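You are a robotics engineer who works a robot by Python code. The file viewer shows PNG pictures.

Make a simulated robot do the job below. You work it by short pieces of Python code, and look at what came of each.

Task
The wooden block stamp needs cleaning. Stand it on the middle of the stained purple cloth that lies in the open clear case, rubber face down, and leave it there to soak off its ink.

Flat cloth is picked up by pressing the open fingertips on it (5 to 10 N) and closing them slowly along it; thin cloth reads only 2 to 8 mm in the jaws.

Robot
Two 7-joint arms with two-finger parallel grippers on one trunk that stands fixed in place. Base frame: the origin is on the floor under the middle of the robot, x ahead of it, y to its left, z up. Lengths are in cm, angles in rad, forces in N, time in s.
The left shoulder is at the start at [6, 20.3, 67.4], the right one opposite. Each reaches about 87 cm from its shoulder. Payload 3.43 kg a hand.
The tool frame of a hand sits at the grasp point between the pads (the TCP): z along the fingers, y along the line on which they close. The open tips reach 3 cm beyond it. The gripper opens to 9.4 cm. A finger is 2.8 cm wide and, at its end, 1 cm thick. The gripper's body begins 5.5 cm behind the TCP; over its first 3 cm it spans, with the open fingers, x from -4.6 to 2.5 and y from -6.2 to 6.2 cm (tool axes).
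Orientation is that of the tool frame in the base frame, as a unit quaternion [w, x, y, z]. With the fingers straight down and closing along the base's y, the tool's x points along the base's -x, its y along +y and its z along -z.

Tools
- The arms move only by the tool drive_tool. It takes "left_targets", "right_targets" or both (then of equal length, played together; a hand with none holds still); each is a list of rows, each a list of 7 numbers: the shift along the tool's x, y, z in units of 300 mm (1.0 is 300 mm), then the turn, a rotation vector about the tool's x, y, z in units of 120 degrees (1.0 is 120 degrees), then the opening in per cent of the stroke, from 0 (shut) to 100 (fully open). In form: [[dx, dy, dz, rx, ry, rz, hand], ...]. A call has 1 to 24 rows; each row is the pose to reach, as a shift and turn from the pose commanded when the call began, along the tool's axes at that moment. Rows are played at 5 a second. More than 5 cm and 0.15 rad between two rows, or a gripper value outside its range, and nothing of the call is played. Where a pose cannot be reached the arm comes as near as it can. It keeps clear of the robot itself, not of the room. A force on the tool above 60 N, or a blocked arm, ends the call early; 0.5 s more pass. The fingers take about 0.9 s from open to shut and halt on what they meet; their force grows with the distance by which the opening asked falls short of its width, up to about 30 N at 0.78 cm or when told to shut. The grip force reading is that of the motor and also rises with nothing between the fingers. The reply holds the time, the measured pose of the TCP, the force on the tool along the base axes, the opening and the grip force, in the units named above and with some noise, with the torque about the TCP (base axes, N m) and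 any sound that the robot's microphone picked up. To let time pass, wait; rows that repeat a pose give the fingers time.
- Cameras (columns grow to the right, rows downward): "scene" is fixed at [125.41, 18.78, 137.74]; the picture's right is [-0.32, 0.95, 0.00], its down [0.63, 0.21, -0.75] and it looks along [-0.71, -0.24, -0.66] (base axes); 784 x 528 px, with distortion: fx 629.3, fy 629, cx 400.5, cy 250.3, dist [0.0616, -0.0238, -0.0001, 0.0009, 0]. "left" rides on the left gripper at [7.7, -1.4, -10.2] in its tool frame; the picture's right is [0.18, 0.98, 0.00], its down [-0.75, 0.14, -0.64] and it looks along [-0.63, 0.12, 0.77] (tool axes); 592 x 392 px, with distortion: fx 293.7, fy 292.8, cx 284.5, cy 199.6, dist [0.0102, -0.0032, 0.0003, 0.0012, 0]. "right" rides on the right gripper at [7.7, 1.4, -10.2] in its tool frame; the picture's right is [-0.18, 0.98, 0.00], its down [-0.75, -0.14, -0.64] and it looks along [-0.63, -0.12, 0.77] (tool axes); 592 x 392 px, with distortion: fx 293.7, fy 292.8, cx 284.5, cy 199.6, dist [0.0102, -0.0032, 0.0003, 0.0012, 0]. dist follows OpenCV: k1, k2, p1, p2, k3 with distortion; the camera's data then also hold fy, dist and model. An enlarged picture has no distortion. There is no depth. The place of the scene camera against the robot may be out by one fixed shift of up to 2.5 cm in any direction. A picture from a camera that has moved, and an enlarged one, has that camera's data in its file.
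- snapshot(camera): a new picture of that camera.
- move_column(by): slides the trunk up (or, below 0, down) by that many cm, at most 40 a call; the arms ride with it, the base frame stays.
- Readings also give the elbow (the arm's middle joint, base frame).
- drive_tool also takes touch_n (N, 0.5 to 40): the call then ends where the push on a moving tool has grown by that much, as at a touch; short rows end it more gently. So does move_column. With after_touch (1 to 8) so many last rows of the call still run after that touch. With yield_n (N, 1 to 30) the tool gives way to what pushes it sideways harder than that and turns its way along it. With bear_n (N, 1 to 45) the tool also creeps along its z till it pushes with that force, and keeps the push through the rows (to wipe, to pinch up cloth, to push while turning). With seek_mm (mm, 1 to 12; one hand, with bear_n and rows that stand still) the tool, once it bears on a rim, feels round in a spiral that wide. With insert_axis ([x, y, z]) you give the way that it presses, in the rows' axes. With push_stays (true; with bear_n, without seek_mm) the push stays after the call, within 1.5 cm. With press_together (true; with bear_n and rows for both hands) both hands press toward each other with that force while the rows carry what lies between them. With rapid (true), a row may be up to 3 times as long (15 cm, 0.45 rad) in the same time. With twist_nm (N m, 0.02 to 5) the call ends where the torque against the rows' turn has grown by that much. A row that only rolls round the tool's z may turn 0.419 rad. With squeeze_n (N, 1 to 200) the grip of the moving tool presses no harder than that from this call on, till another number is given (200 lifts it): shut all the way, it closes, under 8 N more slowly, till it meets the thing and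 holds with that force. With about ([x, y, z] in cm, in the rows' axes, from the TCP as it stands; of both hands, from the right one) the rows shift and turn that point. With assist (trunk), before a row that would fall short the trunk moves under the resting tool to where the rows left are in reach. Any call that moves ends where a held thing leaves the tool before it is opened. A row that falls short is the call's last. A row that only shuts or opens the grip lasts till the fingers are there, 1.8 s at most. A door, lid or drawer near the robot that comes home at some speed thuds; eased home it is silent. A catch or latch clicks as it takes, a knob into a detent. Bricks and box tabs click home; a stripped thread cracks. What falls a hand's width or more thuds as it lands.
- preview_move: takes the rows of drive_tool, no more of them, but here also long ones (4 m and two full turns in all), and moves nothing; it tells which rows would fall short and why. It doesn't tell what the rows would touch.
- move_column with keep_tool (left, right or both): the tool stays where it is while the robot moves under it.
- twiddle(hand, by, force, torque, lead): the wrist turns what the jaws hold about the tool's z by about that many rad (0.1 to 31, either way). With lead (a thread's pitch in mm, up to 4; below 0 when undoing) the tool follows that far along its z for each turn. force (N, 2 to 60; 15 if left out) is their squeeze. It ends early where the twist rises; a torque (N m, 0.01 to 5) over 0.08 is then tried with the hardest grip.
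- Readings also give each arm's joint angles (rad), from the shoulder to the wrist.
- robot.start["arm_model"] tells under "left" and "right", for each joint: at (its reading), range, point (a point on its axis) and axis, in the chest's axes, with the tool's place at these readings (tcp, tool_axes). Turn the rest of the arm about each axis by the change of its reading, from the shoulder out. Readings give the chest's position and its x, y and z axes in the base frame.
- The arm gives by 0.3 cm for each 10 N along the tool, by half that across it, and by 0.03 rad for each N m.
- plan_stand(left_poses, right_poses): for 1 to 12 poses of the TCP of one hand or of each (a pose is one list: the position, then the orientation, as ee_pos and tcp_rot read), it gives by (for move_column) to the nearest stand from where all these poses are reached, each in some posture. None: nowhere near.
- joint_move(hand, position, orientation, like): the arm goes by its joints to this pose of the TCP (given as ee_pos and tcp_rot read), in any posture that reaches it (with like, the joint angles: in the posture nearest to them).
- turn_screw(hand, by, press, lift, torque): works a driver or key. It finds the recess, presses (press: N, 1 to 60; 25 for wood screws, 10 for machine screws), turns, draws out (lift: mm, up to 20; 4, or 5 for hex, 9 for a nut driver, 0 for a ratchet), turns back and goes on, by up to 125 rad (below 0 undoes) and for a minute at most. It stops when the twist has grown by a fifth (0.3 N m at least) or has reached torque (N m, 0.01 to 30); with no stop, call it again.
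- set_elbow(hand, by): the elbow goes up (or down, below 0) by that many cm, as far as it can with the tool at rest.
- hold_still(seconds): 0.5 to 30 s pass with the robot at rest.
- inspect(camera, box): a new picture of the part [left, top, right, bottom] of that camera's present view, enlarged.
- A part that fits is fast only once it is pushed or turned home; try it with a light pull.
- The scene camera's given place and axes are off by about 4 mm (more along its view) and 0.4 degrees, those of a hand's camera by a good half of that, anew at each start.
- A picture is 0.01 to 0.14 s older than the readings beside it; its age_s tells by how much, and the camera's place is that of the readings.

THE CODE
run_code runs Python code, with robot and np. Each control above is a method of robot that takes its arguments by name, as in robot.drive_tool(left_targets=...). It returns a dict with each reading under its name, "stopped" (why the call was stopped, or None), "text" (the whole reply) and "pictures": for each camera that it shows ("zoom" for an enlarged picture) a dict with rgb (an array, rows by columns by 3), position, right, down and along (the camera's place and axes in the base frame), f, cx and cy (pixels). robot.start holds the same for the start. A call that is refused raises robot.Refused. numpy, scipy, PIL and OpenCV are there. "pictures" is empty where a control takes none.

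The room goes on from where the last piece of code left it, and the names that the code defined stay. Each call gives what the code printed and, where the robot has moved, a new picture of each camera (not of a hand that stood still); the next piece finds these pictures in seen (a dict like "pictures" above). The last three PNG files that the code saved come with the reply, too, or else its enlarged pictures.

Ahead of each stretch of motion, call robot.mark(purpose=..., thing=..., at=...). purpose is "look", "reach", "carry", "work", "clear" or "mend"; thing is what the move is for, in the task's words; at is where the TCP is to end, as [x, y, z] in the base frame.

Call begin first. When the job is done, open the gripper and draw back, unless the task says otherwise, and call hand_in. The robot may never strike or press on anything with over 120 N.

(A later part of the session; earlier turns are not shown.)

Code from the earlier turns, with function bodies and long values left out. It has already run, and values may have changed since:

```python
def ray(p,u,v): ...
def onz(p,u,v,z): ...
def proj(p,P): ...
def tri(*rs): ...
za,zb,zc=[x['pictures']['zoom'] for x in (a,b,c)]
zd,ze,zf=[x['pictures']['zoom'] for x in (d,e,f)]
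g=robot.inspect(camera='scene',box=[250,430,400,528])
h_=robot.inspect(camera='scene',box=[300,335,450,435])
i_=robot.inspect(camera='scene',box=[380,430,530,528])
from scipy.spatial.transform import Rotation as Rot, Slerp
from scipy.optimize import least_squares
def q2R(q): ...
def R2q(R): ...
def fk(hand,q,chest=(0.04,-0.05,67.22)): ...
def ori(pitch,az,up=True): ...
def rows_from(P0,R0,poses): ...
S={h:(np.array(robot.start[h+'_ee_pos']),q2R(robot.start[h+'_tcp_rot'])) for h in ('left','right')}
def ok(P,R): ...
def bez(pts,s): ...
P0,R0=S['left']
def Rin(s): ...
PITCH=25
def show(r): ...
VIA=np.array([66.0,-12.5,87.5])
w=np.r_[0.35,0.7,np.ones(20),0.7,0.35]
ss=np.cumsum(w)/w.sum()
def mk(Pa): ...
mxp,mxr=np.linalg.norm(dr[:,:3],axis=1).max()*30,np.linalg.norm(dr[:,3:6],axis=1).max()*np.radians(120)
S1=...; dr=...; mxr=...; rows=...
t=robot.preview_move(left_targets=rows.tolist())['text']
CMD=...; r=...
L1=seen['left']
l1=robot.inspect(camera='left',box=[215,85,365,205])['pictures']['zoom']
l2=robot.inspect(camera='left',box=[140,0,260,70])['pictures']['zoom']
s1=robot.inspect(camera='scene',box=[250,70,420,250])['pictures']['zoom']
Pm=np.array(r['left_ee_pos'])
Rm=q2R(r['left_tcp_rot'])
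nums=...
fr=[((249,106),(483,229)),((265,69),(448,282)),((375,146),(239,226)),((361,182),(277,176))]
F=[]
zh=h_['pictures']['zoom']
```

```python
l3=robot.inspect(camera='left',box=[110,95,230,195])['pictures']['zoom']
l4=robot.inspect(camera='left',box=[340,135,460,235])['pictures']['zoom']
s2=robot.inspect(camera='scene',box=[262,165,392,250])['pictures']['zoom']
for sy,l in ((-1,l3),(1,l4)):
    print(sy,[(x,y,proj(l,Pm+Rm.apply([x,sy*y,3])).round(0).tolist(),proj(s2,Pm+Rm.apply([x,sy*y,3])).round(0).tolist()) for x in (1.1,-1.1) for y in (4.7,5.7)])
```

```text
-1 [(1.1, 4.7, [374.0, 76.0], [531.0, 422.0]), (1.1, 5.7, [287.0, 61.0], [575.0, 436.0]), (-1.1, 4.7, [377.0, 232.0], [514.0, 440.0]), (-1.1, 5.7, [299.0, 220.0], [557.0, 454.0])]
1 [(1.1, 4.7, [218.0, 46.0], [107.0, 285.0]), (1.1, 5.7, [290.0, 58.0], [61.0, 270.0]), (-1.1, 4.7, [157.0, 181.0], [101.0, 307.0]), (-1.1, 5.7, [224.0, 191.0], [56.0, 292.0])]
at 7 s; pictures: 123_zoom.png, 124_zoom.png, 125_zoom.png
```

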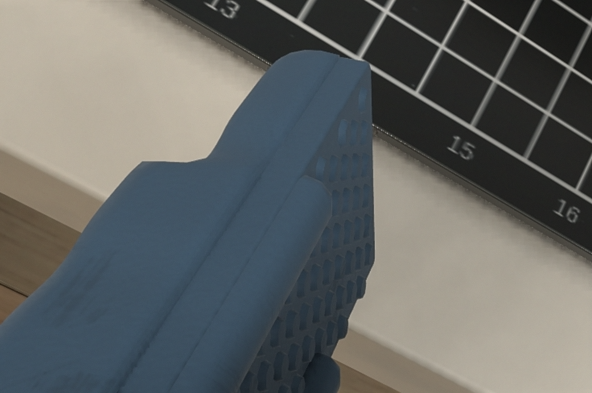

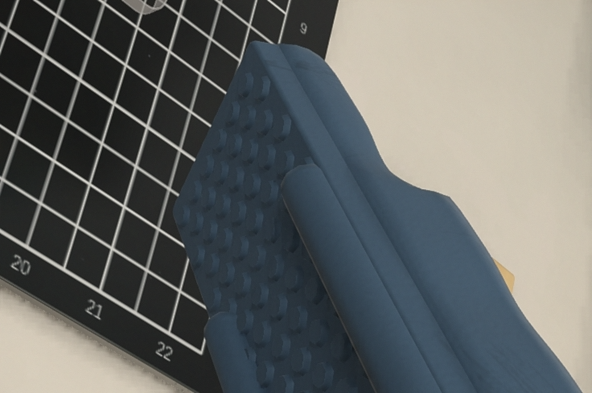

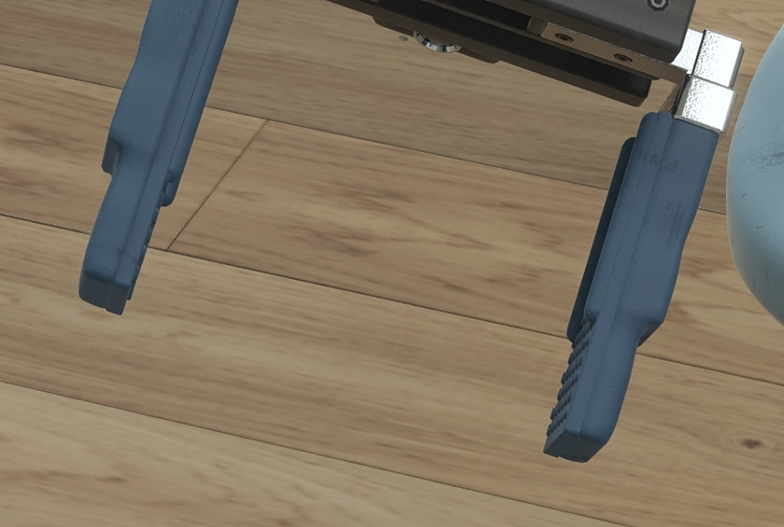

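```python
def adj(p,x,Rt=None):
    t=np.array(x[:3]);rv=np.array(x[3:6])
    if Rt is not None: t=Rt.apply(t);rv=Rt.apply(rv)
    Q=Rot.from_rotvec(rv);q=dict(p)
    q['position']=p['position']+t
    for k in ('right','down','along'): q[k]=Q.apply(p[k])
    return q
Pm1,Rm1=Pm.copy(),Rm
def res(x):
    xs,xl,xr=x[0:6],x[6:12],x[12:18];mx,my,mz,ma,sc,tw,ty,tz=x[18:26]
    o=[]
    def add(p,P,uv,sig): o.extend((proj(p,P)-uv)/sig)
    ex=np.array([np.cos(ma),np.sin(ma),0]);ey=np.array([np.sin(ma),-np.cos(ma),0])
    N=lambda n: np.array([mx,my,mz])+ey*sc*(n-18)
    for n,(l,s) in nums.items():
        add(adj(l1,xl,Rm1),N(n),l,1.5);add(adj(za,xs),N(n),s,2)
    add(adj(l1,xl,Rm1),N(15),(42,156),1.5);add(adj(l4,xl,Rm1),N(22),(164,351),2);add(adj(l3,xl,Rm1),N(13),(223,6),3)
    add(adj(L1,xl,Rm1),N(10),(37,28),1)
    for n,s in ((2,(149,92)),(1,(209,107)),(0,(271,123))): add(adj(zf,xs),N(n),s,1.5)
    add(adj(zd,xr),N(0),(517,116),2)
    for sy,l,lu,su in ((-1,l3,((370,62),(375,260)),((565,429),(543,452))),(1,l4,((250,42),(174,212)),((128,286),(122,314)))):
        for sx,a1,a2 in zip((1,-1),lu,su):
            P=Pm1+Rm1.apply([sx*tw,sy*ty,tz]);add(adj(l,xl,Rm1),P,a1,5);add(adj(s2,xs),P,a2,6)
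    o.extend(xs[:3]/1.2);o.extend(xs[3:]/0.007);o.extend(xl[:3]/0.25);o.extend(xl[3:]/0.006);o.extend(xr[:3]/0.3);o.extend(xr[3:]/0.006)
    o.extend([(sc-2.54)/0.02,(tw-1.4)/0.1,(ty-4.75)/0.1,(tz-3)/0.1])
    return np.array(o)
x0=np.r_[np.zeros(18),72.3,-17,75.4,0,2.54,1.4,4.75,3]
sol=least_squares(res,x0);X=sol.x
sd=np.sqrt(np.diag(np.linalg.inv(sol.jac.T@sol.jac)))
np.set_printoptions(suppress=True)
print(sol.cost,X.round(3),sd.round(3))
SC=lambda p: adj(p,X[0:6]); LC=lambda p,Rt: adj(p,X[6:12],Rt)
F=[]
for l,s in fr:
    P,e_=tri(ray(LC(l1,Rm1),*l),ray(SC(za),*s));print('frame',P.round(2),e_);F.append(P)
print('stamp top',np.mean(F,0))
MZ=X[20]
for uv in ((219,340),(487,410),(542,328)): print(' rubber',onz(SC(za),*uv,MZ).round(2))
cc=tri(ray(LC(l2,Rm1),333,38),ray(SC(zh),214,107));print('cloth corner',cc)
print('rim corner',tri(ray(LC(l2,Rm1),356,72),ray(SC(zh),199,73)))
pts=np.array([onz(SC(zb),*uv,cc[0][2]) for uv in ((123,100),(368,112),(372,421),(86,407))]);print(pts.round(2),pts.mean(0))
print([np.linalg.norm(pts[i]-pts[(i+1)%4]).round(2) for i in range(4)],np.linalg.norm(pts[0]-pts[2]),np.linalg.norm(pts[1]-pts[3]))
```

```text
2.840289441559785 [ -0.281  -0.413  -0.174  -0.001   0.001   0.004  -0.016  -0.105   0.234
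   0.002   0.001   0.002  -0.074   0.037  -0.077  -0.001   0.002   0.002
  72.424 -17.104  75.566  -0.001   2.544   1.376   4.809   2.966] [0.508 0.438 0.464 0.004 0.006 0.004 0.087 0.072 0.13  0.004 0.005 0.003
 0.28  0.27  0.261 0.005 0.005 0.004 0.108 0.066 0.116 0.004 0.015 0.035
 0.041 0.094]
frame [ 75.44 -13.14  78.  ] [0.01, 0.01]
frame [ 76.67 -13.15  77.99] [0.0, 0.0]
frame [ 76.67 -16.85  78.01] [0.02, 0.02]
frame [ 75.45 -16.82  78.  ] [0.01, 0.01]
stamp top [ 76.05319326 -14.99237539  77.99712189]
 rubber [ 77.09 -17.4   75.57]
 rubber [ 77.05 -12.57  75.57]
 rubber [ 75.13 -12.5   75.57]
cloth corner (array([81.05680853, -4.47975219, 77.43196938]), [0.01, 0.01])
rim corner (array([80.47978715, -5.07086479, 77.76504451]), [0.0, 0.0])
[[81.07 -4.59 77.43]
 [77.87  7.07 77.43]
 [93.3  11.74 77.43]
 [96.55  0.34 77.43]] [87.19749002  3.64211553 77.43196938]
[np.float64(12.09), np.float64(16.12), np.float64(11.86), np.float64(16.24)] 20.399003044106827 19.85375548280713
at 7 s; pictures: none, as the robot has not moved
```

```python
zg=g['pictures']['zoom'];zi=i_['pictures']['zoom']
obs=[(zh,(214,107)),(zh,(730,132)),(zi,(325,304)),(zg,(390,275))]
def rect(x):
    c=x[:3];Q=Rot.from_euler('ZYX',x[3:6])
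    return np.array([c+Q.apply([sx*x[6]/2,sy*x[7]/2,0]) for sx,sy in ((-1,-1),(-1,1),(1,1),(1,-1))]),Q
def res2(x):
    P,_=rect(x);o=[]
    for Pi,(p,uv) in zip(P,obs): o.extend(proj(SC(p),Pi)-uv)
    o.extend(proj(LC(l2,Rm1),P[0])-(333,38))
    return o
s_=least_squares(res2,[87.2,3.6,77.4,0.29,0,0,16.2,12]);P,Q=rect(s_.x)
print(s_.cost,s_.x.round(3),np.sqrt(np.diag(np.linalg.inv(s_.jac.T@s_.jac))).round(3));print(P.round(2),Q.apply([0,0,1]))
```

```text
0.243753625051734 [86.962  3.616 77.032  0.299  0.02  -0.038 16.058 12.017] [0.048 0.019 0.094 0.001 0.012 0.004 0.103 0.026]
[[81.06 -4.48 77.42]
 [77.52  6.99 76.97]
 [92.86 11.72 76.64]
 [96.41  0.24 77.1 ]] [0.00824025 0.04236271 0.99906832]
at 7 s; pictures: none, as the robot has not moved
```

```python
CL=s_.x[:3].copy();CN=Q.apply([0,0,1])
CMD=(np.array([66.02,-12.43,87.54]),CMD[1])
def ease(t): t=np.clip(t,0,1);return t*t*(3-2*t)
def slerp(Ra,Rb,s): return Ra*Rot.from_rotvec((Ra.inv()*Rb).as_rotvec()*s)
def go(poses,**kw):
    global CMD,r
    rows=rows_from(*CMD,poses)
    t=robot.preview_move(left_targets=rows)['text']
    if 'every row' not in t: print('NOT RUN',t);return None
    r=robot.drive_tool(left_targets=rows,**kw);show(r)
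    CMD=(np.array(poses[-1][0],float),poses[-1][1]) if not r['stopped'] else (np.array(r['left_ee_pos']),q2R(r['left_tcp_rot']))
    return r
RG=ori(PITCH,0);G=np.array([74.4,-15.0,78.62])
n=14
poses=[(bez([CMD[0],[72,-15,85],G+[-1.2,0,3],G],ease(t)),slerp(CMD[1],RG,ease(t/0.65)),100-20*ease(t/0.65)) for t in np.arange(1,n+1)/n]
robot.mark(purpose='reach',thing='wooden block stamp',at=G.tolist())
go(poses)
s3=robot.inspect(camera='scene',box=[230,255,360,342])['pictures']['zoom']
l5=robot.inspect(camera='left',box=[160,80,420,250])['pictures']['zoom']
```

```text
stopped None
time 9.9
left_ee_pos [74.3, -14.85, 78.63]
left_tcp_rot [-0.001, 0.843, 0.002, 0.537]
left_contact_force [0.2, 0.1, -0.7]
left_moment [0.0, 0.0, 0.01]
left_gripper_width 7.63
left_finger_force 0.1
left_joint angles [-0.607, 1.103, 0.166, 0.819, -1.484, 0.831, -1.848]
left_elbow [31.96, 6.88, 87.32]
chest position [0.19, -0.04, 69.37]
trunk travel left (down, up) [-24.9, 0.1]
["left joints allow a turn about the tool's z of: [1.047, -4.887]"]
at 10 s; pictures: scene, left, 128_zoom.png, 129_zoom.png
```

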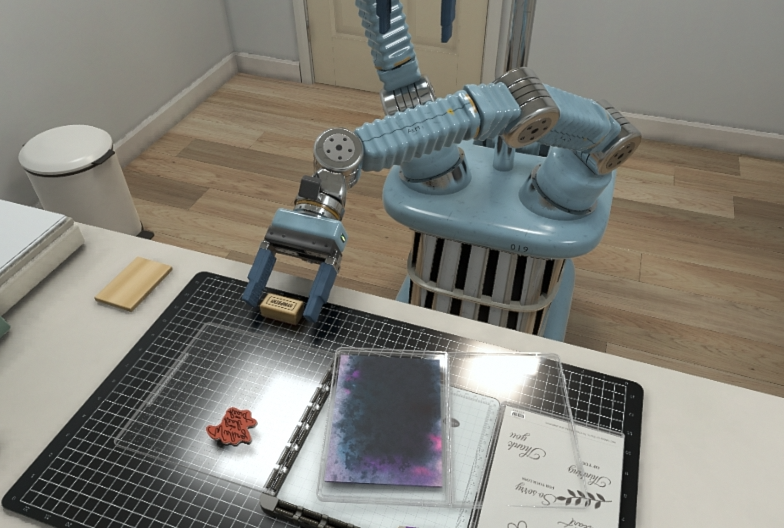

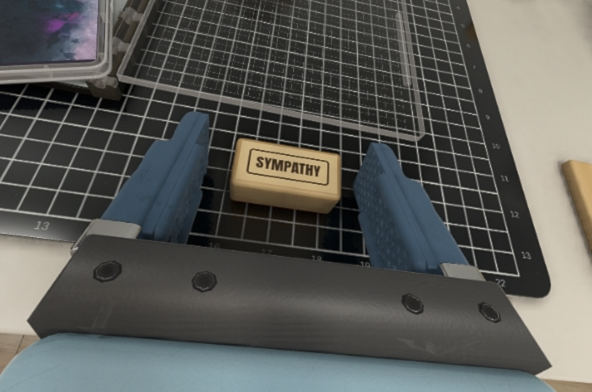

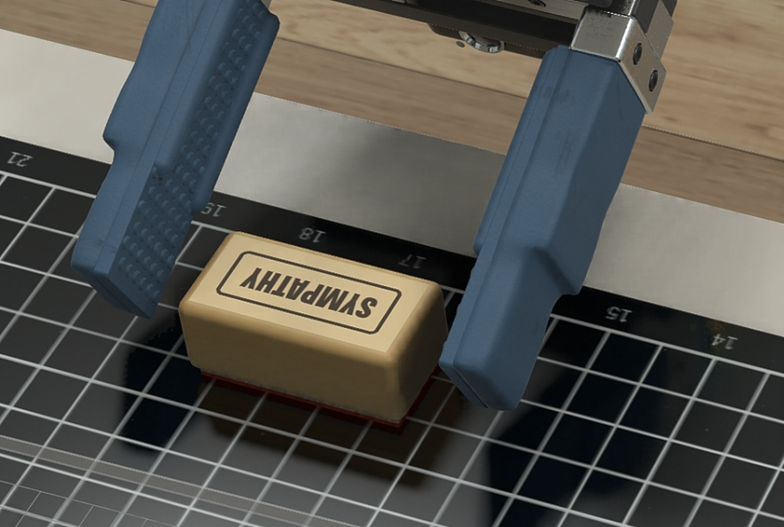

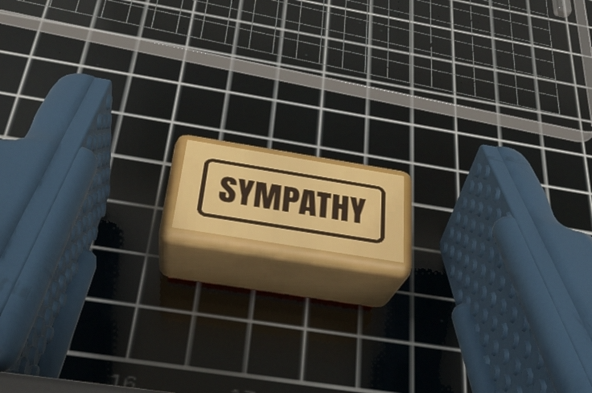

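```python
Rm2=q2R(r['left_tcp_rot']);Pm2=np.array(r['left_ee_pos'])
print('label centre',onz(LC(l5,Rm2),292,200,78.0).round(2))
l6=robot.inspect(camera='left',box=[0,0,150,100])['pictures']['zoom']
robot.mark(purpose='reach',thing='wooden block stamp',at=G.tolist())
go([(G,RG,0)],squeeze_n=18)
l7=robot.inspect(camera='left',box=[160,80,420,250])['pictures']['zoom']
s4=robot.inspect(camera='scene',box=[230,255,360,342])['pictures']['zoom']
```

```text
label centre [ 76.04 -15.05  78.  ]
stopped None
time 11.3
left_ee_pos [74.33, -14.89, 78.62]
left_tcp_rot [-0.002, 0.844, 0.0, 0.536]
left_contact_force [0.4, -1.1, 0.6]
left_moment [0.02, 0.02, 0.0]
left_gripper_width 5.12
left_finger_force 17.0
left_joint angles [-0.607, 1.108, 0.168, 0.808, -1.477, 0.836, -1.862]
left_elbow [32.03, 6.48, 87.4]
chest position [0.19, -0.04, 69.37]
trunk travel left (down, up) [-24.9, 0.1]
["left joints allow a turn about the tool's z of: [1.047, -4.887]"]
at 11 s; pictures: scene, left, 131_zoom.png, 134_zoom.png, 135_zoom.png
```

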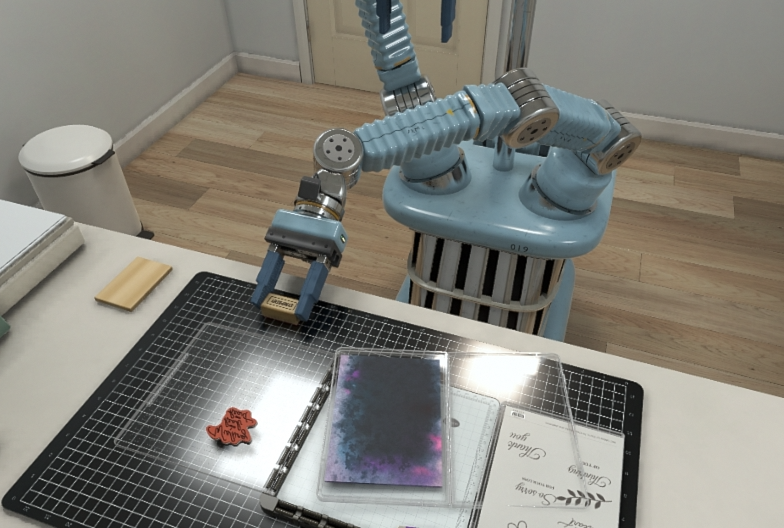

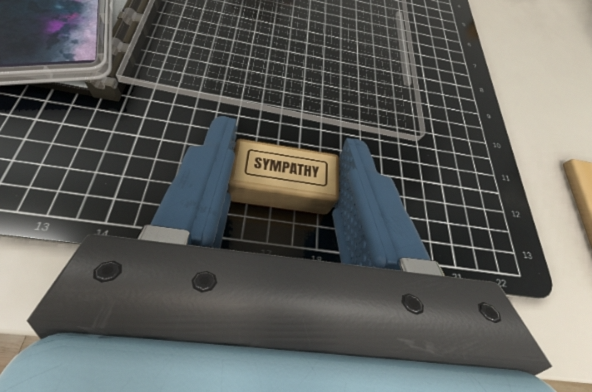

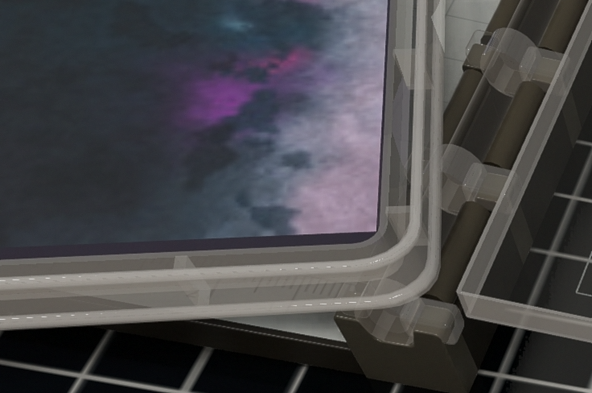

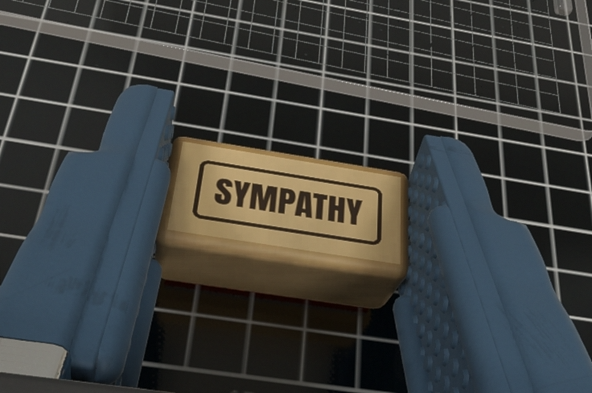

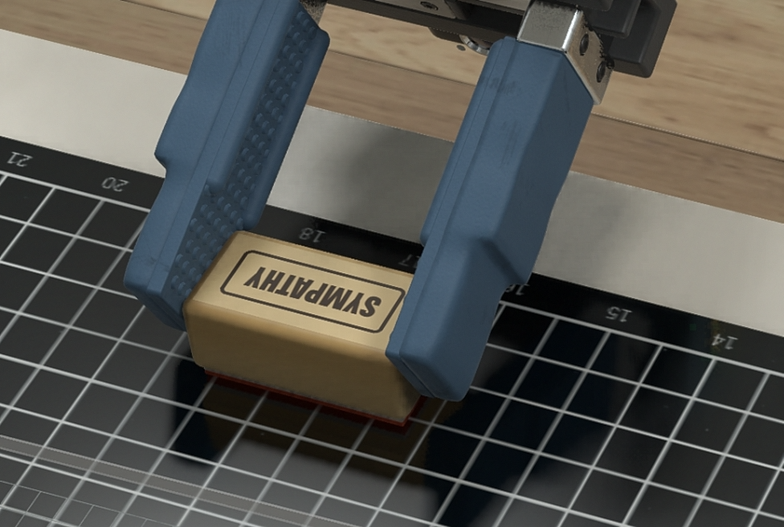

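```python
print('corner',tri(ray(LC(l6,Rm2),376,232),ray(SC(zh),214,107)))
print('spot',tri(ray(LC(l6,Rm2),237,24),ray(SC(zh),281,267)))
OFF=RG.inv().apply([1.68,0,-3.05])
tilt=Rot.from_rotvec(np.cross([0,0,1],CN))
shL=np.array([6.1,20.25,69.48])
for az in (-3,-6,-9):
    RP=tilt*ori(PITCH,az);PL=CL-RP.apply(OFF)
    HOV=PL+[-0.35,0.05,1.3]
    n=20
    poses=[(bez([G,G+[-0.5,0,8],HOV+[-3.2,-3.5,5.5],HOV],ease(t)),slerp(RG,RP,ease((t-0.25)/0.65)),0) for t in np.arange(1,n+1)/n]
    print(az,PL.round(2),[float(np.linalg.norm(p-20.5*R.as_matrix()[:,2]-shL).round(1)) for p,R,_ in poses])
    print(robot.preview_move(left_targets=rows_from(*CMD,poses+[(PL-[0,0,0.4],RP,0)]))['text'])
print(np.array([p+R.apply(OFF) for p,R,_ in poses]).round(1))
```

```text
corner (array([81.05586122, -4.47051578, 77.43363994]), [0.0, 0.0])
spot (array([84.65363993, -1.31576409, 77.30865752]), [0.02, 0.02])
-3 [85.31  3.83 80.09] [63.5, 63.6, 63.8, 64.0, 64.2, 64.3, 64.4, 64.5, 64.6, 64.6, 64.7, 64.9, 65.0, 65.1, 65.3, 65.4, 65.5, 65.5, 65.6, 65.6]
every row is in reach
-6 [85.32  3.92 80.09] [63.5, 63.6, 63.8, 64.0, 64.2, 64.3, 64.4, 64.4, 64.5, 64.5, 64.6, 64.7, 64.8, 64.9, 65.1, 65.2, 65.3, 65.3, 65.4, 65.4]
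every row is in reach
-9 [85.33  4.01 80.08] [63.5, 63.6, 63.8, 64.0, 64.2, 64.3, 64.4, 64.4, 64.4, 64.4, 64.4, 64.5, 64.6, 64.8, 64.9, 65.1, 65.2, 65.2, 65.3, 65.3]
every row is in reach
[[ 76.1 -15.   75.7]
 [ 76.1 -15.   76.2]
 [ 76.1 -14.8  76.9]
 [ 76.2 -14.5  77.8]
 [ 76.4 -14.   78.8]
 [ 76.8 -13.1  79.7]
 [ 77.4 -11.9  80.5]
 [ 78.1 -10.5  81.2]
 [ 79.   -8.8  81.7]
 [ 80.   -6.9  82. ]
 [ 81.   -5.   82.1]
 [ 82.1  -3.1  81.9]
 [ 83.1  -1.4  81.6]
 [ 84.    0.1  81.1]
 [ 84.8   1.3  80.5]
 [ 85.5   2.2  79.9]
 [ 86.    2.9  79.3]
 [ 86.3   3.3  78.8]
 [ 86.5   3.6  78.5]
 [ 86.6   3.7  78.3]]
at 11 s; pictures: scene
```

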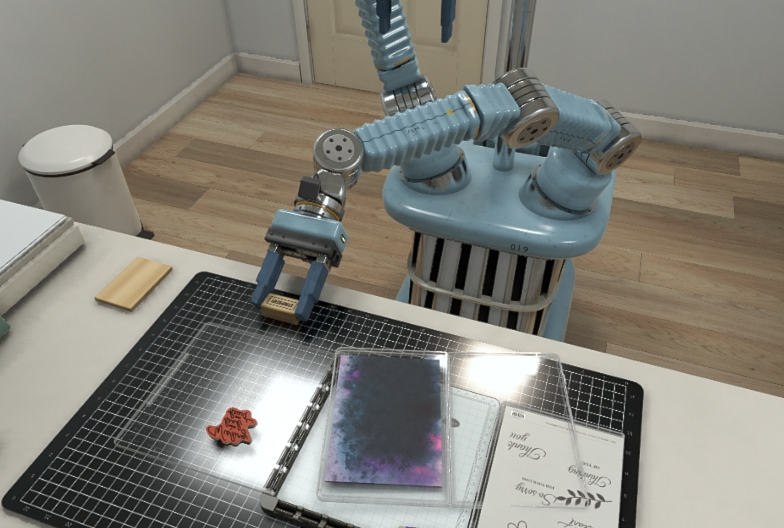

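```python
az=-6
RP=tilt*ori(PITCH,az);PL=CL-RP.apply(OFF);HOV=PL+[-0.35,0.05,1.3]
poses=[(bez([G,G+[-0.5,0,8],HOV+[-3.2,-3.5,5.5],HOV],ease(t)),slerp(RG,RP,ease((t-0.25)/0.65)),0) for t in np.arange(1,21)/20]
robot.mark(purpose='carry',thing='wooden block stamp',at=PL.tolist())
go(poses)
Rm3=q2R(r['left_tcp_rot']);Pm3=np.array(r['left_ee_pos']);print(HOV,Pm3-HOV,(Rm3*RP.inv()).as_rotvec())
l8=robot.inspect(camera='left',box=[160,80,420,250])['pictures']['zoom']
s5=robot.inspect(camera='scene',box=[280,320,520,500])['pictures']['zoom']
```

```text
stopped None
time 16.4
left_ee_pos [85.0, 4.19, 81.38]
left_tcp_rot [0.044, 0.843, -0.034, 0.535]
left_contact_force [0.4, -0.8, 0.1]
left_moment [-0.02, 0.0, -0.02]
left_gripper_width 5.12
left_finger_force 16.9
left_joint angles [-0.215, 1.077, 0.398, 0.588, -1.164, 0.602, -2.548]
left_elbow [36.8, 17.19, 84.62]
chest position [0.21, -0.0, 69.38]
trunk travel left (down, up) [-24.9, 0.1]
["left joints allow a turn about the tool's z of: [0.349, -5.934]"]
[84.96617561  3.97094991 81.38550333] [ 0.03382439  0.21905009 -0.00550333] [ 0.00491056 -0.00281324  0.0000578 ]
at 16 s; pictures: scene, left, 143_zoom.png, 144_zoom.png
```

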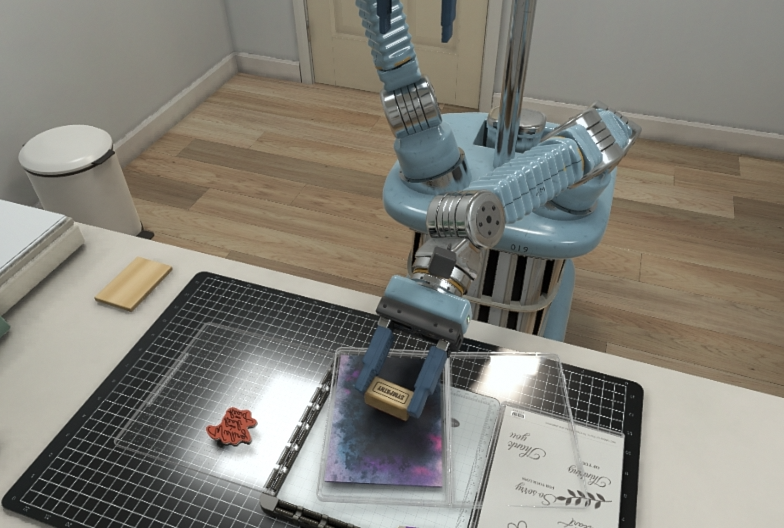

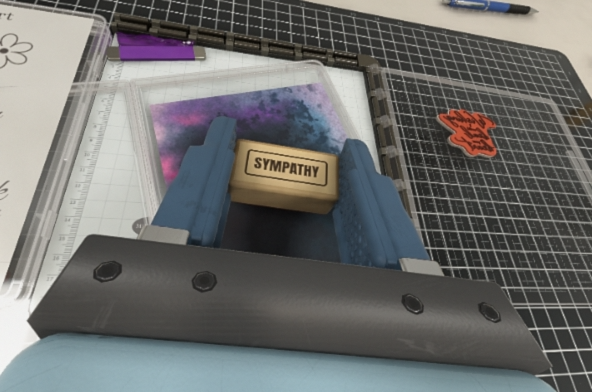

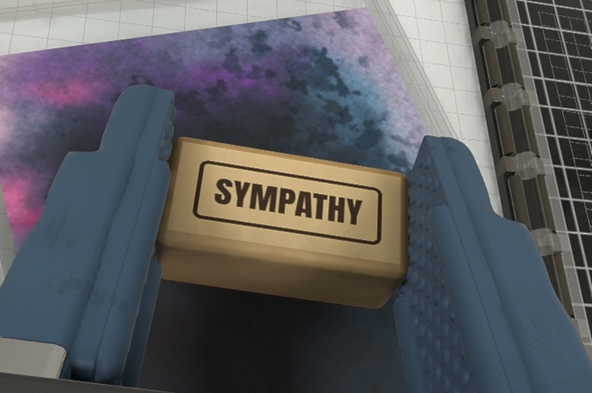

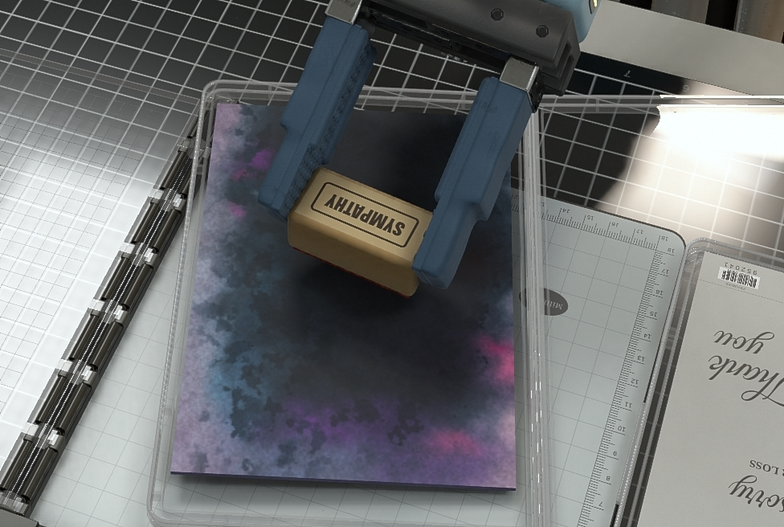

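```python
L3=seen['left']
c3=tri(ray(LC(l8,Rm3),367,8),ray(SC(zg),390,275));c2=tri(ray(LC(L3,Rm3),150,105),ray(SC(zi),325,304))
print(c3,c2)
print('label',tri(ray(LC(l8,Rm3),288,201),ray(SC(s5),365,215)))
if abs(c3[0][2]-77.1)<0.35 and abs(c2[0][2]-76.64)<0.35:
    A=PL+[0,-0.15,0]
    pts=[HOV+(A+[0,0,0.4]-HOV)*s for s in (0.33,0.7,1)]+[A+[0,0,dz] for dz in np.arange(0.28,-0.5,-0.1)]
    robot.mark(purpose='carry',thing='wooden block stamp',at=A.tolist())
    go([(p,RP,0) for p in pts],touch_n=2.5)
    print(A,np.array(r['left_ee_pos'])-A)
    l9=robot.inspect(camera='left',box=[160,80,420,250])['pictures']['zoom']
    s6=robot.inspect(camera='scene',box=[280,320,520,500])['pictures']['zoom']
```

```text
(array([96.4129377 ,  0.17550276, 77.15272455]), [0.08, 0.08]) (array([92.86879686, 11.70533434, 76.66332934]), [0.01, 0.01])
label (array([86.57752154,  3.88780887, 80.77560972]), [0.07, 0.07])
stopped stopped in row 11 (left hand): the force on the tool changed by as much as was asked; the commanded pose now lies on the row's line, as far along as the tool got
time 19.1
left_ee_pos [85.25, 3.88, 80.06]
left_tcp_rot [0.044, 0.843, -0.034, 0.535]
left_contact_force [-0.8, 1.1, 0.7]
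left_moment [0.02, -0.02, 0.01]
left_gripper_width 5.12
left_finger_force 16.8
left_joint angles [-0.213, 1.093, 0.379, 0.597, -1.175, 0.578, -2.52]
left_elbow [36.95, 16.95, 84.45]
chest position [0.2, 0.01, 69.37]
trunk travel left (down, up) [-24.9, 0.1]
["left joints allow a turn about the tool's z of: [0.524, -5.934]", "stopped in row 11 (left hand): the force on the tool changed by as much as was asked; the commanded pose now lies on the row's line, as far along as the tool got"]
[85.31617561  3.77094991 80.08550333] [-0.06617561  0.10905009 -0.02550333]
at 20 s; pictures: scene, left, 148_zoom.png, 149_zoom.png
```

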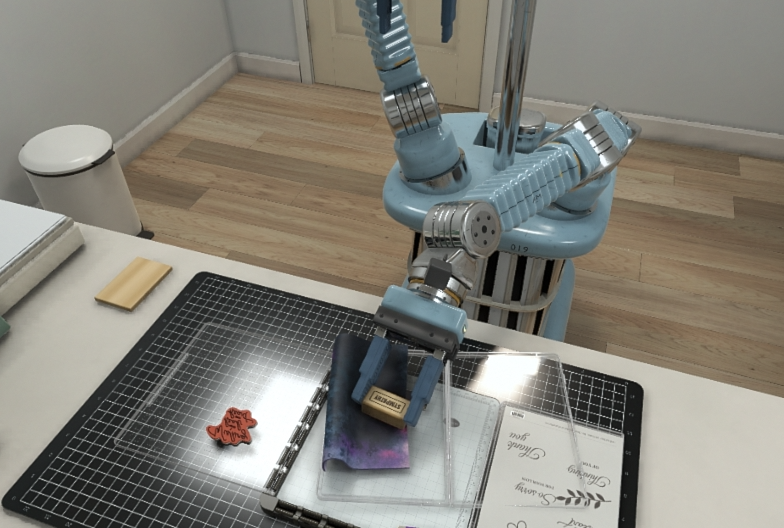

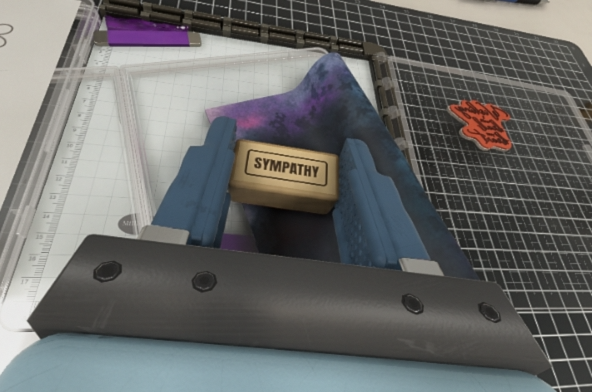

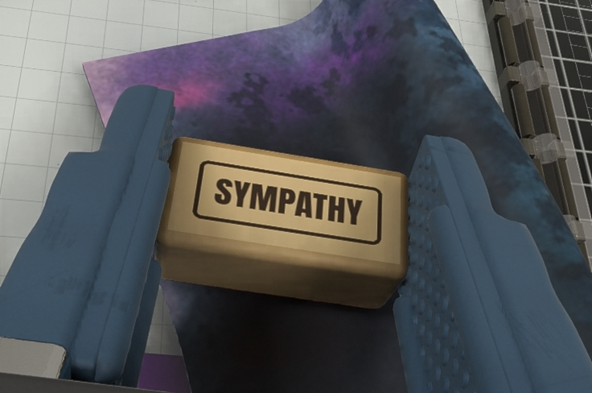

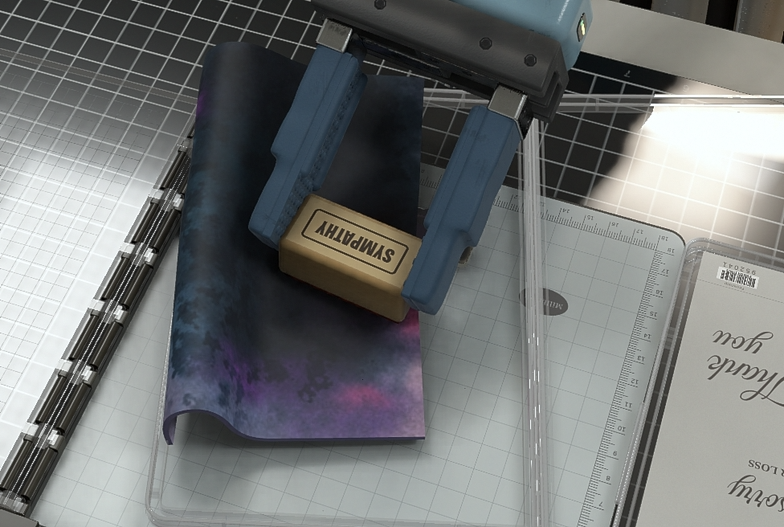

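```python
s7=robot.inspect(camera='scene',box=[280,320,520,500])
print(s7['text'])
s7=s7['pictures']['zoom']
print(np.abs(s7['rgb'].astype(float)-s6['rgb']).mean())
s8=robot.inspect(camera='scene',box=[305,420,435,505])['pictures']['zoom']
s9=robot.inspect(camera='scene',box=[305,320,435,405])['pictures']['zoom']
for uv in ((425,437),(423,78),(166,443)): print(onz(SC(s6),*uv,77.0).round(2))
```

```text
2.96 times; it has an f, cx and cy of its own
18.7273498108921
[92.24  8.18 77.  ]
[76.71  2.98 77.  ]
[95.42 -0.39 77.  ]
at 22 s; pictures: 151_zoom.png, 152_zoom.png, 153_zoom.png
```

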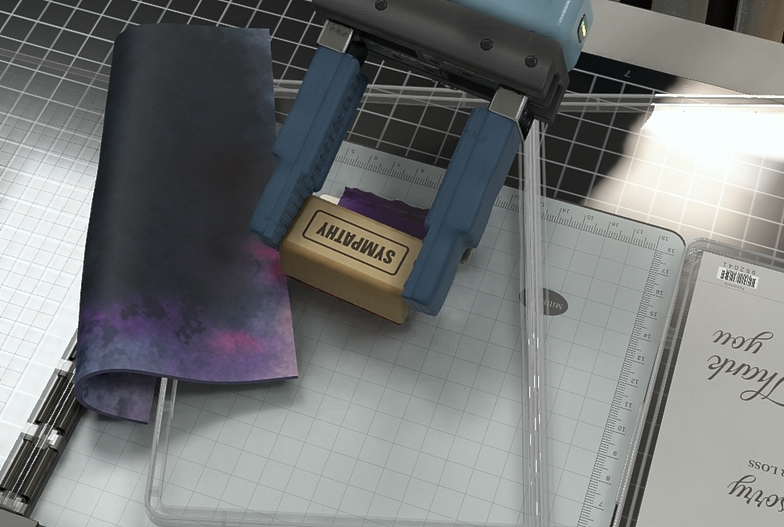

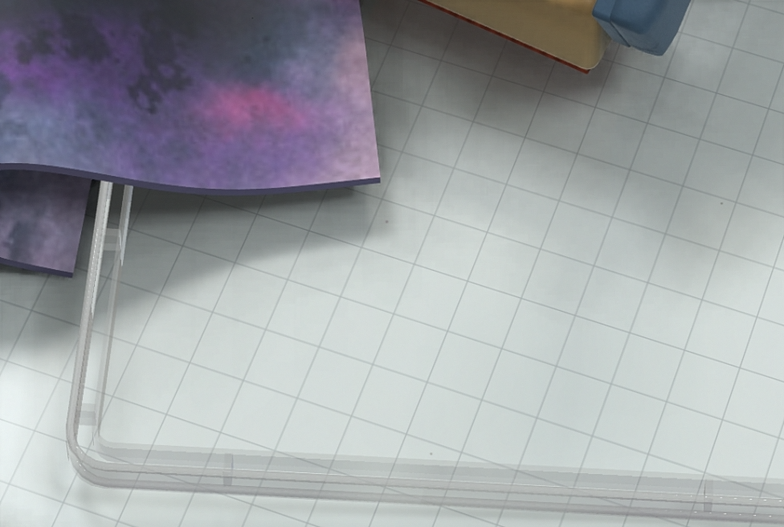

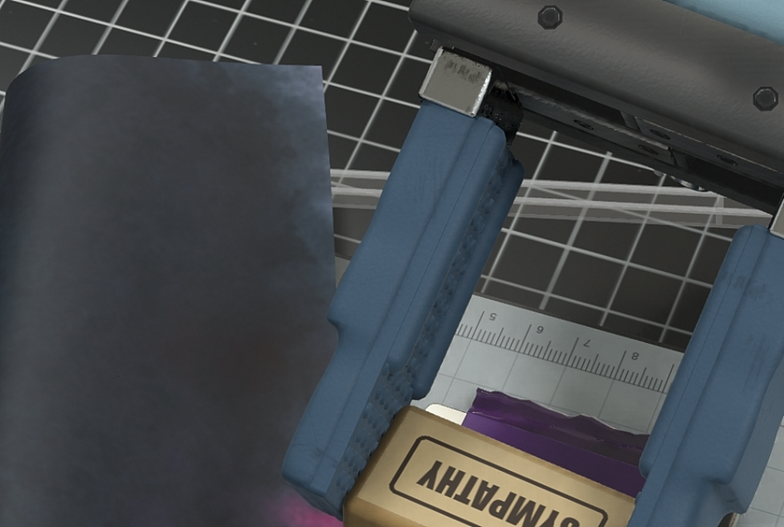

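```python
sa=robot.inspect(camera='scene',box=[280,320,520,500])['pictures']['zoom']
print(np.abs(sa['rgb'].astype(float)-s7['rgb']).mean())
x_=robot.snapshot(camera='left');La=x_['pictures']['left'];print(x_['text'])
Sa=robot.snapshot(camera='scene')['pictures']['scene']
la=robot.inspect(camera='left',box=[250,50,592,290])['pictures']['zoom']
```

```text
0.7962919038583175
taken
at 22 s; pictures: 154_zoom.png, 157_zoom.png
```

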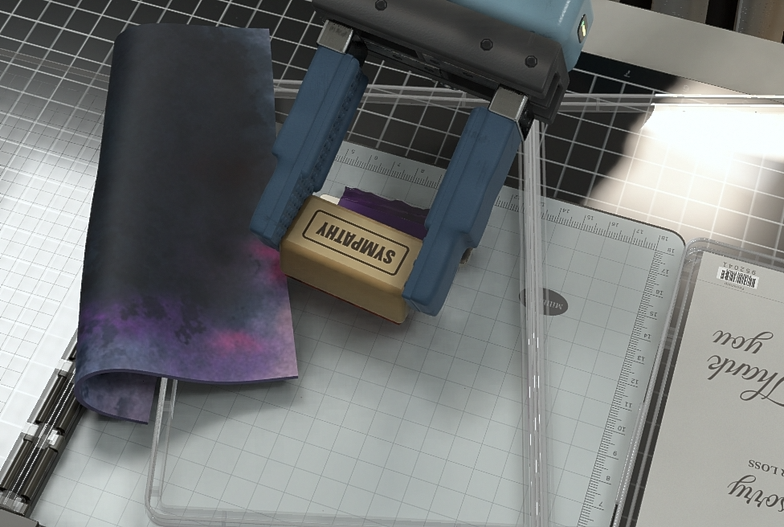

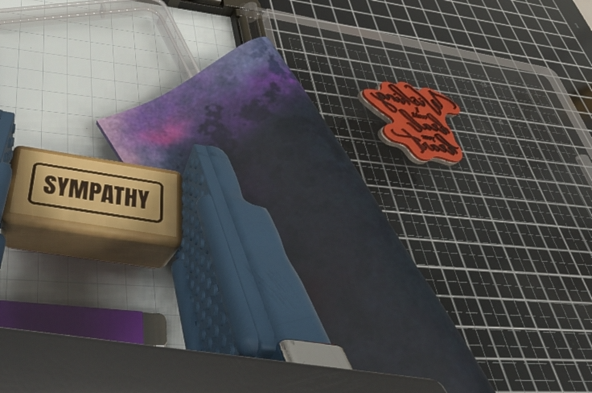

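```python
Rm4=q2R(r['left_tcp_rot'])
print('far +y corner',tri(ray(LC(la,Rm4),97,121),ray(SC(sa),298,376)))
CMD=(np.array([85.3,3.75,80.06]),RP)
PARK=np.array([73,23,87.]);RPARK=ori(17,-42)
n=16
poses=[(bez([CMD[0],CMD[0]+[-2.2,1.2,6],PARK+[3,-8,0],PARK],ease(t)),slerp(RP,RPARK,ease((t-0.25)/0.75)),0) for t in np.arange(1,n+1)/n]
robot.mark(purpose='mend',thing='wooden block stamp',at=PARK.tolist())
go(poses)
Rm5=q2R(r['left_tcp_rot'])
lb=robot.inspect(camera='left',box=[200,10,440,170])['pictures']['zoom']
sb=robot.inspect(camera='scene',box=[260,315,520,515])['pictures']['zoom']
```

```text
far +y corner (array([91.39544077,  2.95569277, 76.91805087]), [0.09, 0.09])
NOT RUN left hand would fall short: row 12, 13, 14, 15, 16 (row 12: joint 7 at its end (1 is at the shoulder); short by 2.1 cm and 0.07 rad; another posture of the arm reaches the last pose; with assist the robot looks for a place from which the rows are in reach)
at 22 s; pictures: scene, 159_zoom.png, 160_zoom.png
```

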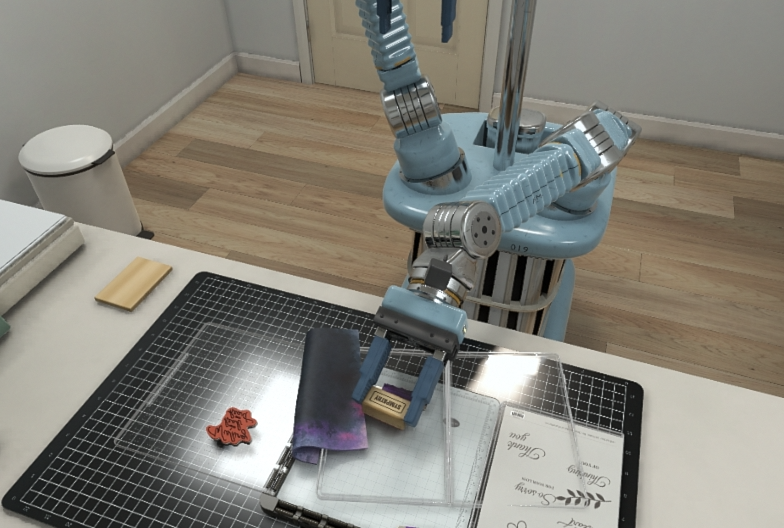

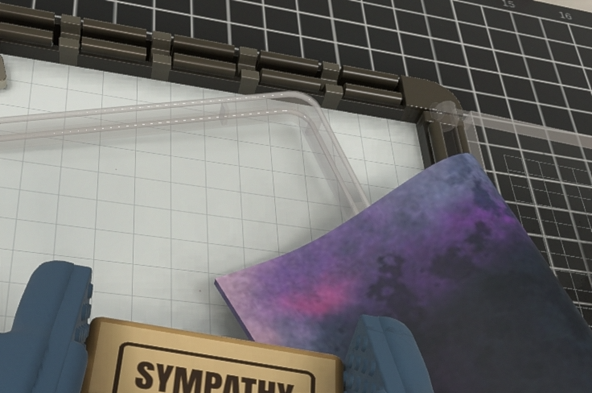

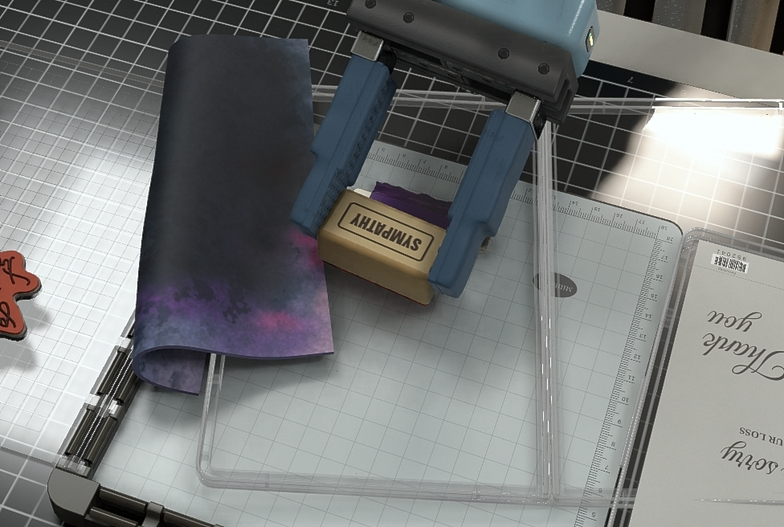

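```python
def camat(hand,P,R):
    s=-1 if hand=='left' else 1
    p=dict(robot.start['pictures'][hand]);P0_,R0_=S[hand]
    T=R*R0_.inv()
    p['position']=P+T.apply(p['position']-P0_)
    for k in ('right','down','along'): p[k]=T.apply(p[k])
    return p
tp=[[77,-3,78],[79,-10,79],[91.4,3,77],[93,-4,79],[93,12,77],[77.5,7,77]]
for PK in ([72,22,88.],[68,22,88.]):
  for pit,az,ro in ((15,-20,-15),(15,-30,-20),(10,-35,-25),(15,-40,-30),(20,-15,-10),(20,-25,-25)):
    PK=np.array(PK);RK=ori(pit,az)*Rot.from_euler('z',ro,degrees=True)
    poses=[(bez([CMD[0],CMD[0]+[-2.2,1.2,6],PK+[3,-8,0],PK],ease(t)),slerp(RP,RK,ease((t-0.25)/0.75)),0) for t in np.arange(1,n+1)/n]
    t=robot.preview_move(left_targets=rows_from(*CMD,poses))['text']
    print(PK,pit,az,ro,t[:60],[proj(camat('left',PK,RK),p).round(0).astype(int).tolist() for p in tp])
```

```text
[72. 22. 88.] 15 -20 -15 every row is in reach [[430, 210], [465, 194], [347, 117], [391, 107], [285, 94], [357, 208]]
[72. 22. 88.] 15 -30 -20 every row is in reach [[395, 187], [425, 169], [314, 98], [355, 86], [251, 76], [331, 190]]
[72. 22. 88.] 10 -35 -25 every row is in reach [[365, 190], [389, 173], [285, 104], [323, 94], [223, 81], [307, 194]]
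[72. 22. 88.] 15 -40 -30 every row is in reach [[355, 170], [379, 153], [279, 76], [318, 66], [215, 47], [298, 174]]
[72. 22. 88.] 20 -15 -10 every row is in reach [[463, 206], [506, 189], [377, 105], [427, 93], [311, 83], [381, 202]]
[72. 22. 88.] 20 -25 -25 every row is in reach [[400, 200], [433, 187], [334, 98], [377, 92], [274, 66], [335, 193]]
[68. 22. 88.] 15 -20 -15 every row is in reach [[416, 181], [451, 168], [339, 96], [381, 87], [279, 72], [346, 176]]
[68. 22. 88.] 15 -30 -20 every row is in reach [[382, 160], [411, 145], [304, 76], [344, 66], [242, 52], [318, 160]]
[68. 22. 88.] 10 -35 -25 every row is in reach [[351, 165], [376, 151], [274, 83], [312, 75], [213, 56], [293, 164]]
[68. 22. 88.] 15 -40 -30 every row is in reach [[342, 143], [368, 129], [268, 50], [308, 43], [204, 18], [285, 142]]
[68. 22. 88.] 20 -15 -10 every row is in reach [[449, 175], [492, 161], [369, 83], [417, 72], [306, 60], [371, 169]]
[68. 22. 88.] 20 -25 -25 every row is in reach [[391, 171], [423, 161], [328, 74], [370, 70], [269, 40], [327, 161]]
at 22 s; pictures: scene
```

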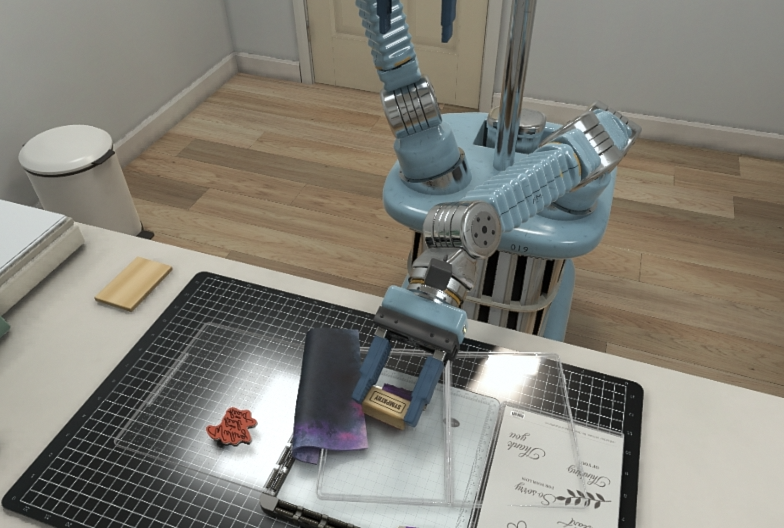

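```python
PARK=np.array([70,22,85.5]);RPARK=ori(18,-38)*Rot.from_euler('z',-28,degrees=True)
print([proj(camat('left',PARK,RPARK),p).round(0).astype(int).tolist() for p in tp])
poses=[(bez([CMD[0],CMD[0]+[-2.2,1.2,6],PARK+[4,-8,0.5],PARK],ease(t)),slerp(RP,RPARK,ease((t-0.25)/0.75)),0) for t in np.arange(1,n+1)/n]
robot.mark(purpose='mend',thing='wooden block stamp',at=PARK.tolist())
if go(poses):
    Rm5=q2R(r['left_tcp_rot'])
    lb=robot.inspect(camera='left',box=[180,5,420,165])['pictures']['zoom']
    sb=robot.inspect(camera='scene',box=[260,315,520,515])['pictures']['zoom']
```

```text
[[378, 144], [405, 128], [300, 43], [342, 35], [234, 10], [319, 143]]
stopped None
time 26.0
left_ee_pos [69.99, 22.07, 85.22]
left_tcp_rot [0.321, 0.805, -0.07, 0.494]
left_contact_force [0.0, 0.7, 0.4]
left_moment [-0.03, 0.02, -0.03]
left_gripper_width 5.12
left_finger_force 16.7
left_joint angles [0.887, 0.887, 1.517, 1.407, -0.867, 0.571, -2.993]
left_elbow [25.77, 44.87, 83.24]
chest position [0.08, 0.07, 69.35]
trunk travel left (down, up) [-24.9, 0.1]
["left joints allow a turn about the tool's z of: [0.175, -6.283]"]
at 26 s; pictures: scene, left, 177_zoom.png, 178_zoom.png
```

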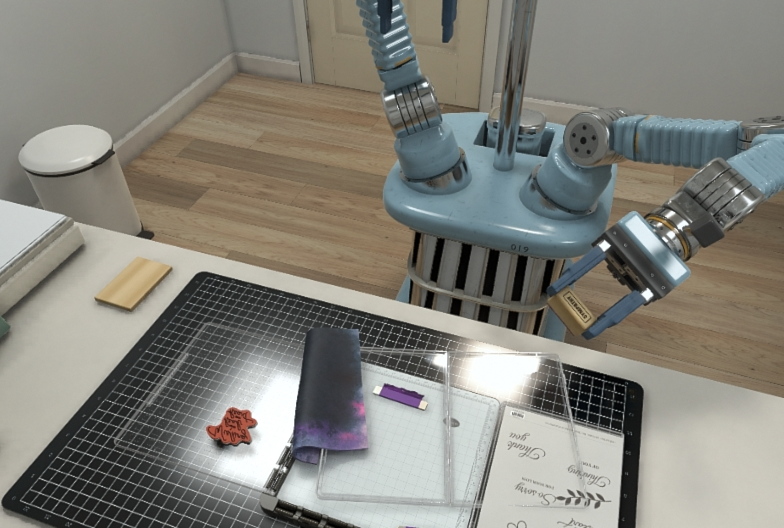

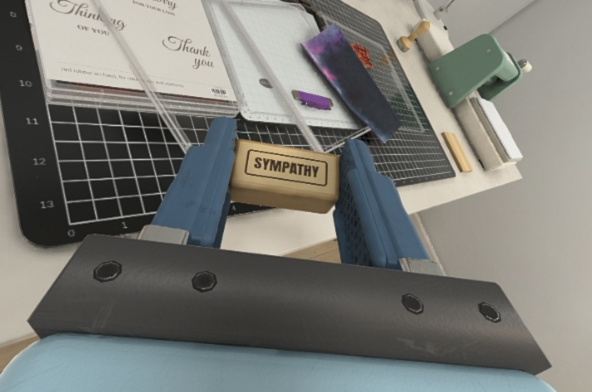

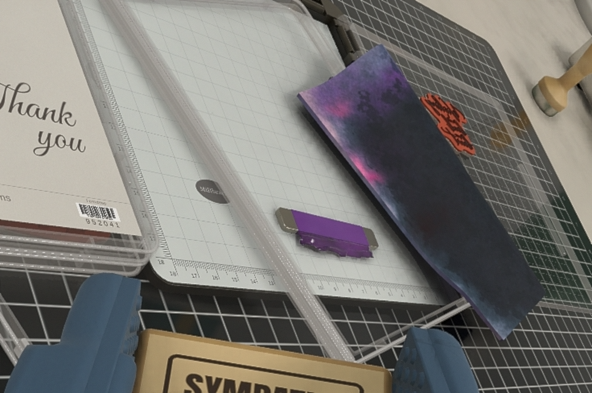

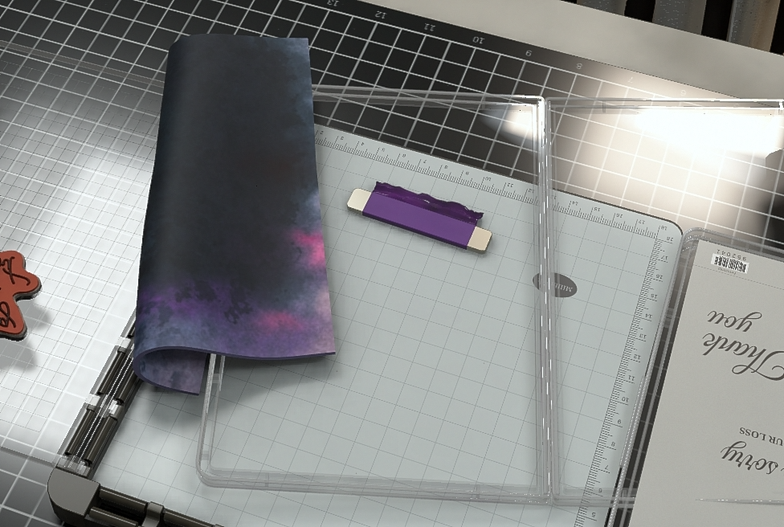

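```python
U=Q.apply([1,0,0]);V=Q.apply([0,1,0]);Nn=Q.apply([0,0,1])
QC=Q
def cc_(P): return QC.inv().apply(np.array(P)-CL).round(2)
def onpl(p,u,v,h):
    o,d=ray(p,u,v);return o+d*((CL+h*Nn-o)@Nn)/(d@Nn)
for nm,l,s in (('far corner',(298,93),(335,351)),('near corner',(502,337),(307,38)),('pink',(372,175),(308,240)),('pink2',(342,108),(279,321)),('pink3',(357,162),(318,259))):
    P,e_=tri(ray(LC(lb,Rm5),*l),ray(SC(sb),*s));print(nm,P.round(2),e_,cc_(P))
for nm,uv in (('near rim',(430,92)),('hinge near',(541,98)),('hinge far',(545,494)),('far rim',(380,487)),('side rim',(204,420)),('side rim2',(210,360))):
    print(nm,cc_(onpl(SC(sb),*uv,0.32)))
print('flap corner',cc_(onz(SC(sb),196,391,76.3)))
lc=robot.inspect(camera='left',box=[290,15,410,150])['pictures']['zoom']
sc_=robot.inspect(camera='scene',box=[275,400,385,475])['pictures']['zoom']
sd_=robot.inspect(camera='scene',box=[280,315,410,402])['pictures']['zoom']
```

```text
far corner [91.4   3.08 77.06] [0.04, 0.04] [ 4.08 -1.82  0.04]
near corner [77.13 -3.78 78.16] [0.02, 0.02] [-11.6   -4.2    0.73]
pink [86.94  0.12 77.28] [0.07, 0.07] [-1.06 -3.34  0.1 ]
pink2 [90.97  0.44 77.37] [0.13, 0.13] [ 2.88 -4.23  0.24]
pink3 [87.64  0.85 77.21] [0.08, 0.08] [-0.18 -2.85  0.07]
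near rim [-9.06  1.67  0.32]
hinge near [-9.02  6.78  0.32]
hinge far [9.8  6.52 0.32]
far rim [9.84 0.29 0.32]
side rim [ 7.49 -6.64  0.32]
side rim2 [ 4.94 -6.73  0.32]
flap corner [ 5.64 -7.26 -0.89]
at 26 s; pictures: 180_zoom.png, 181_zoom.png, 182_zoom.png
```

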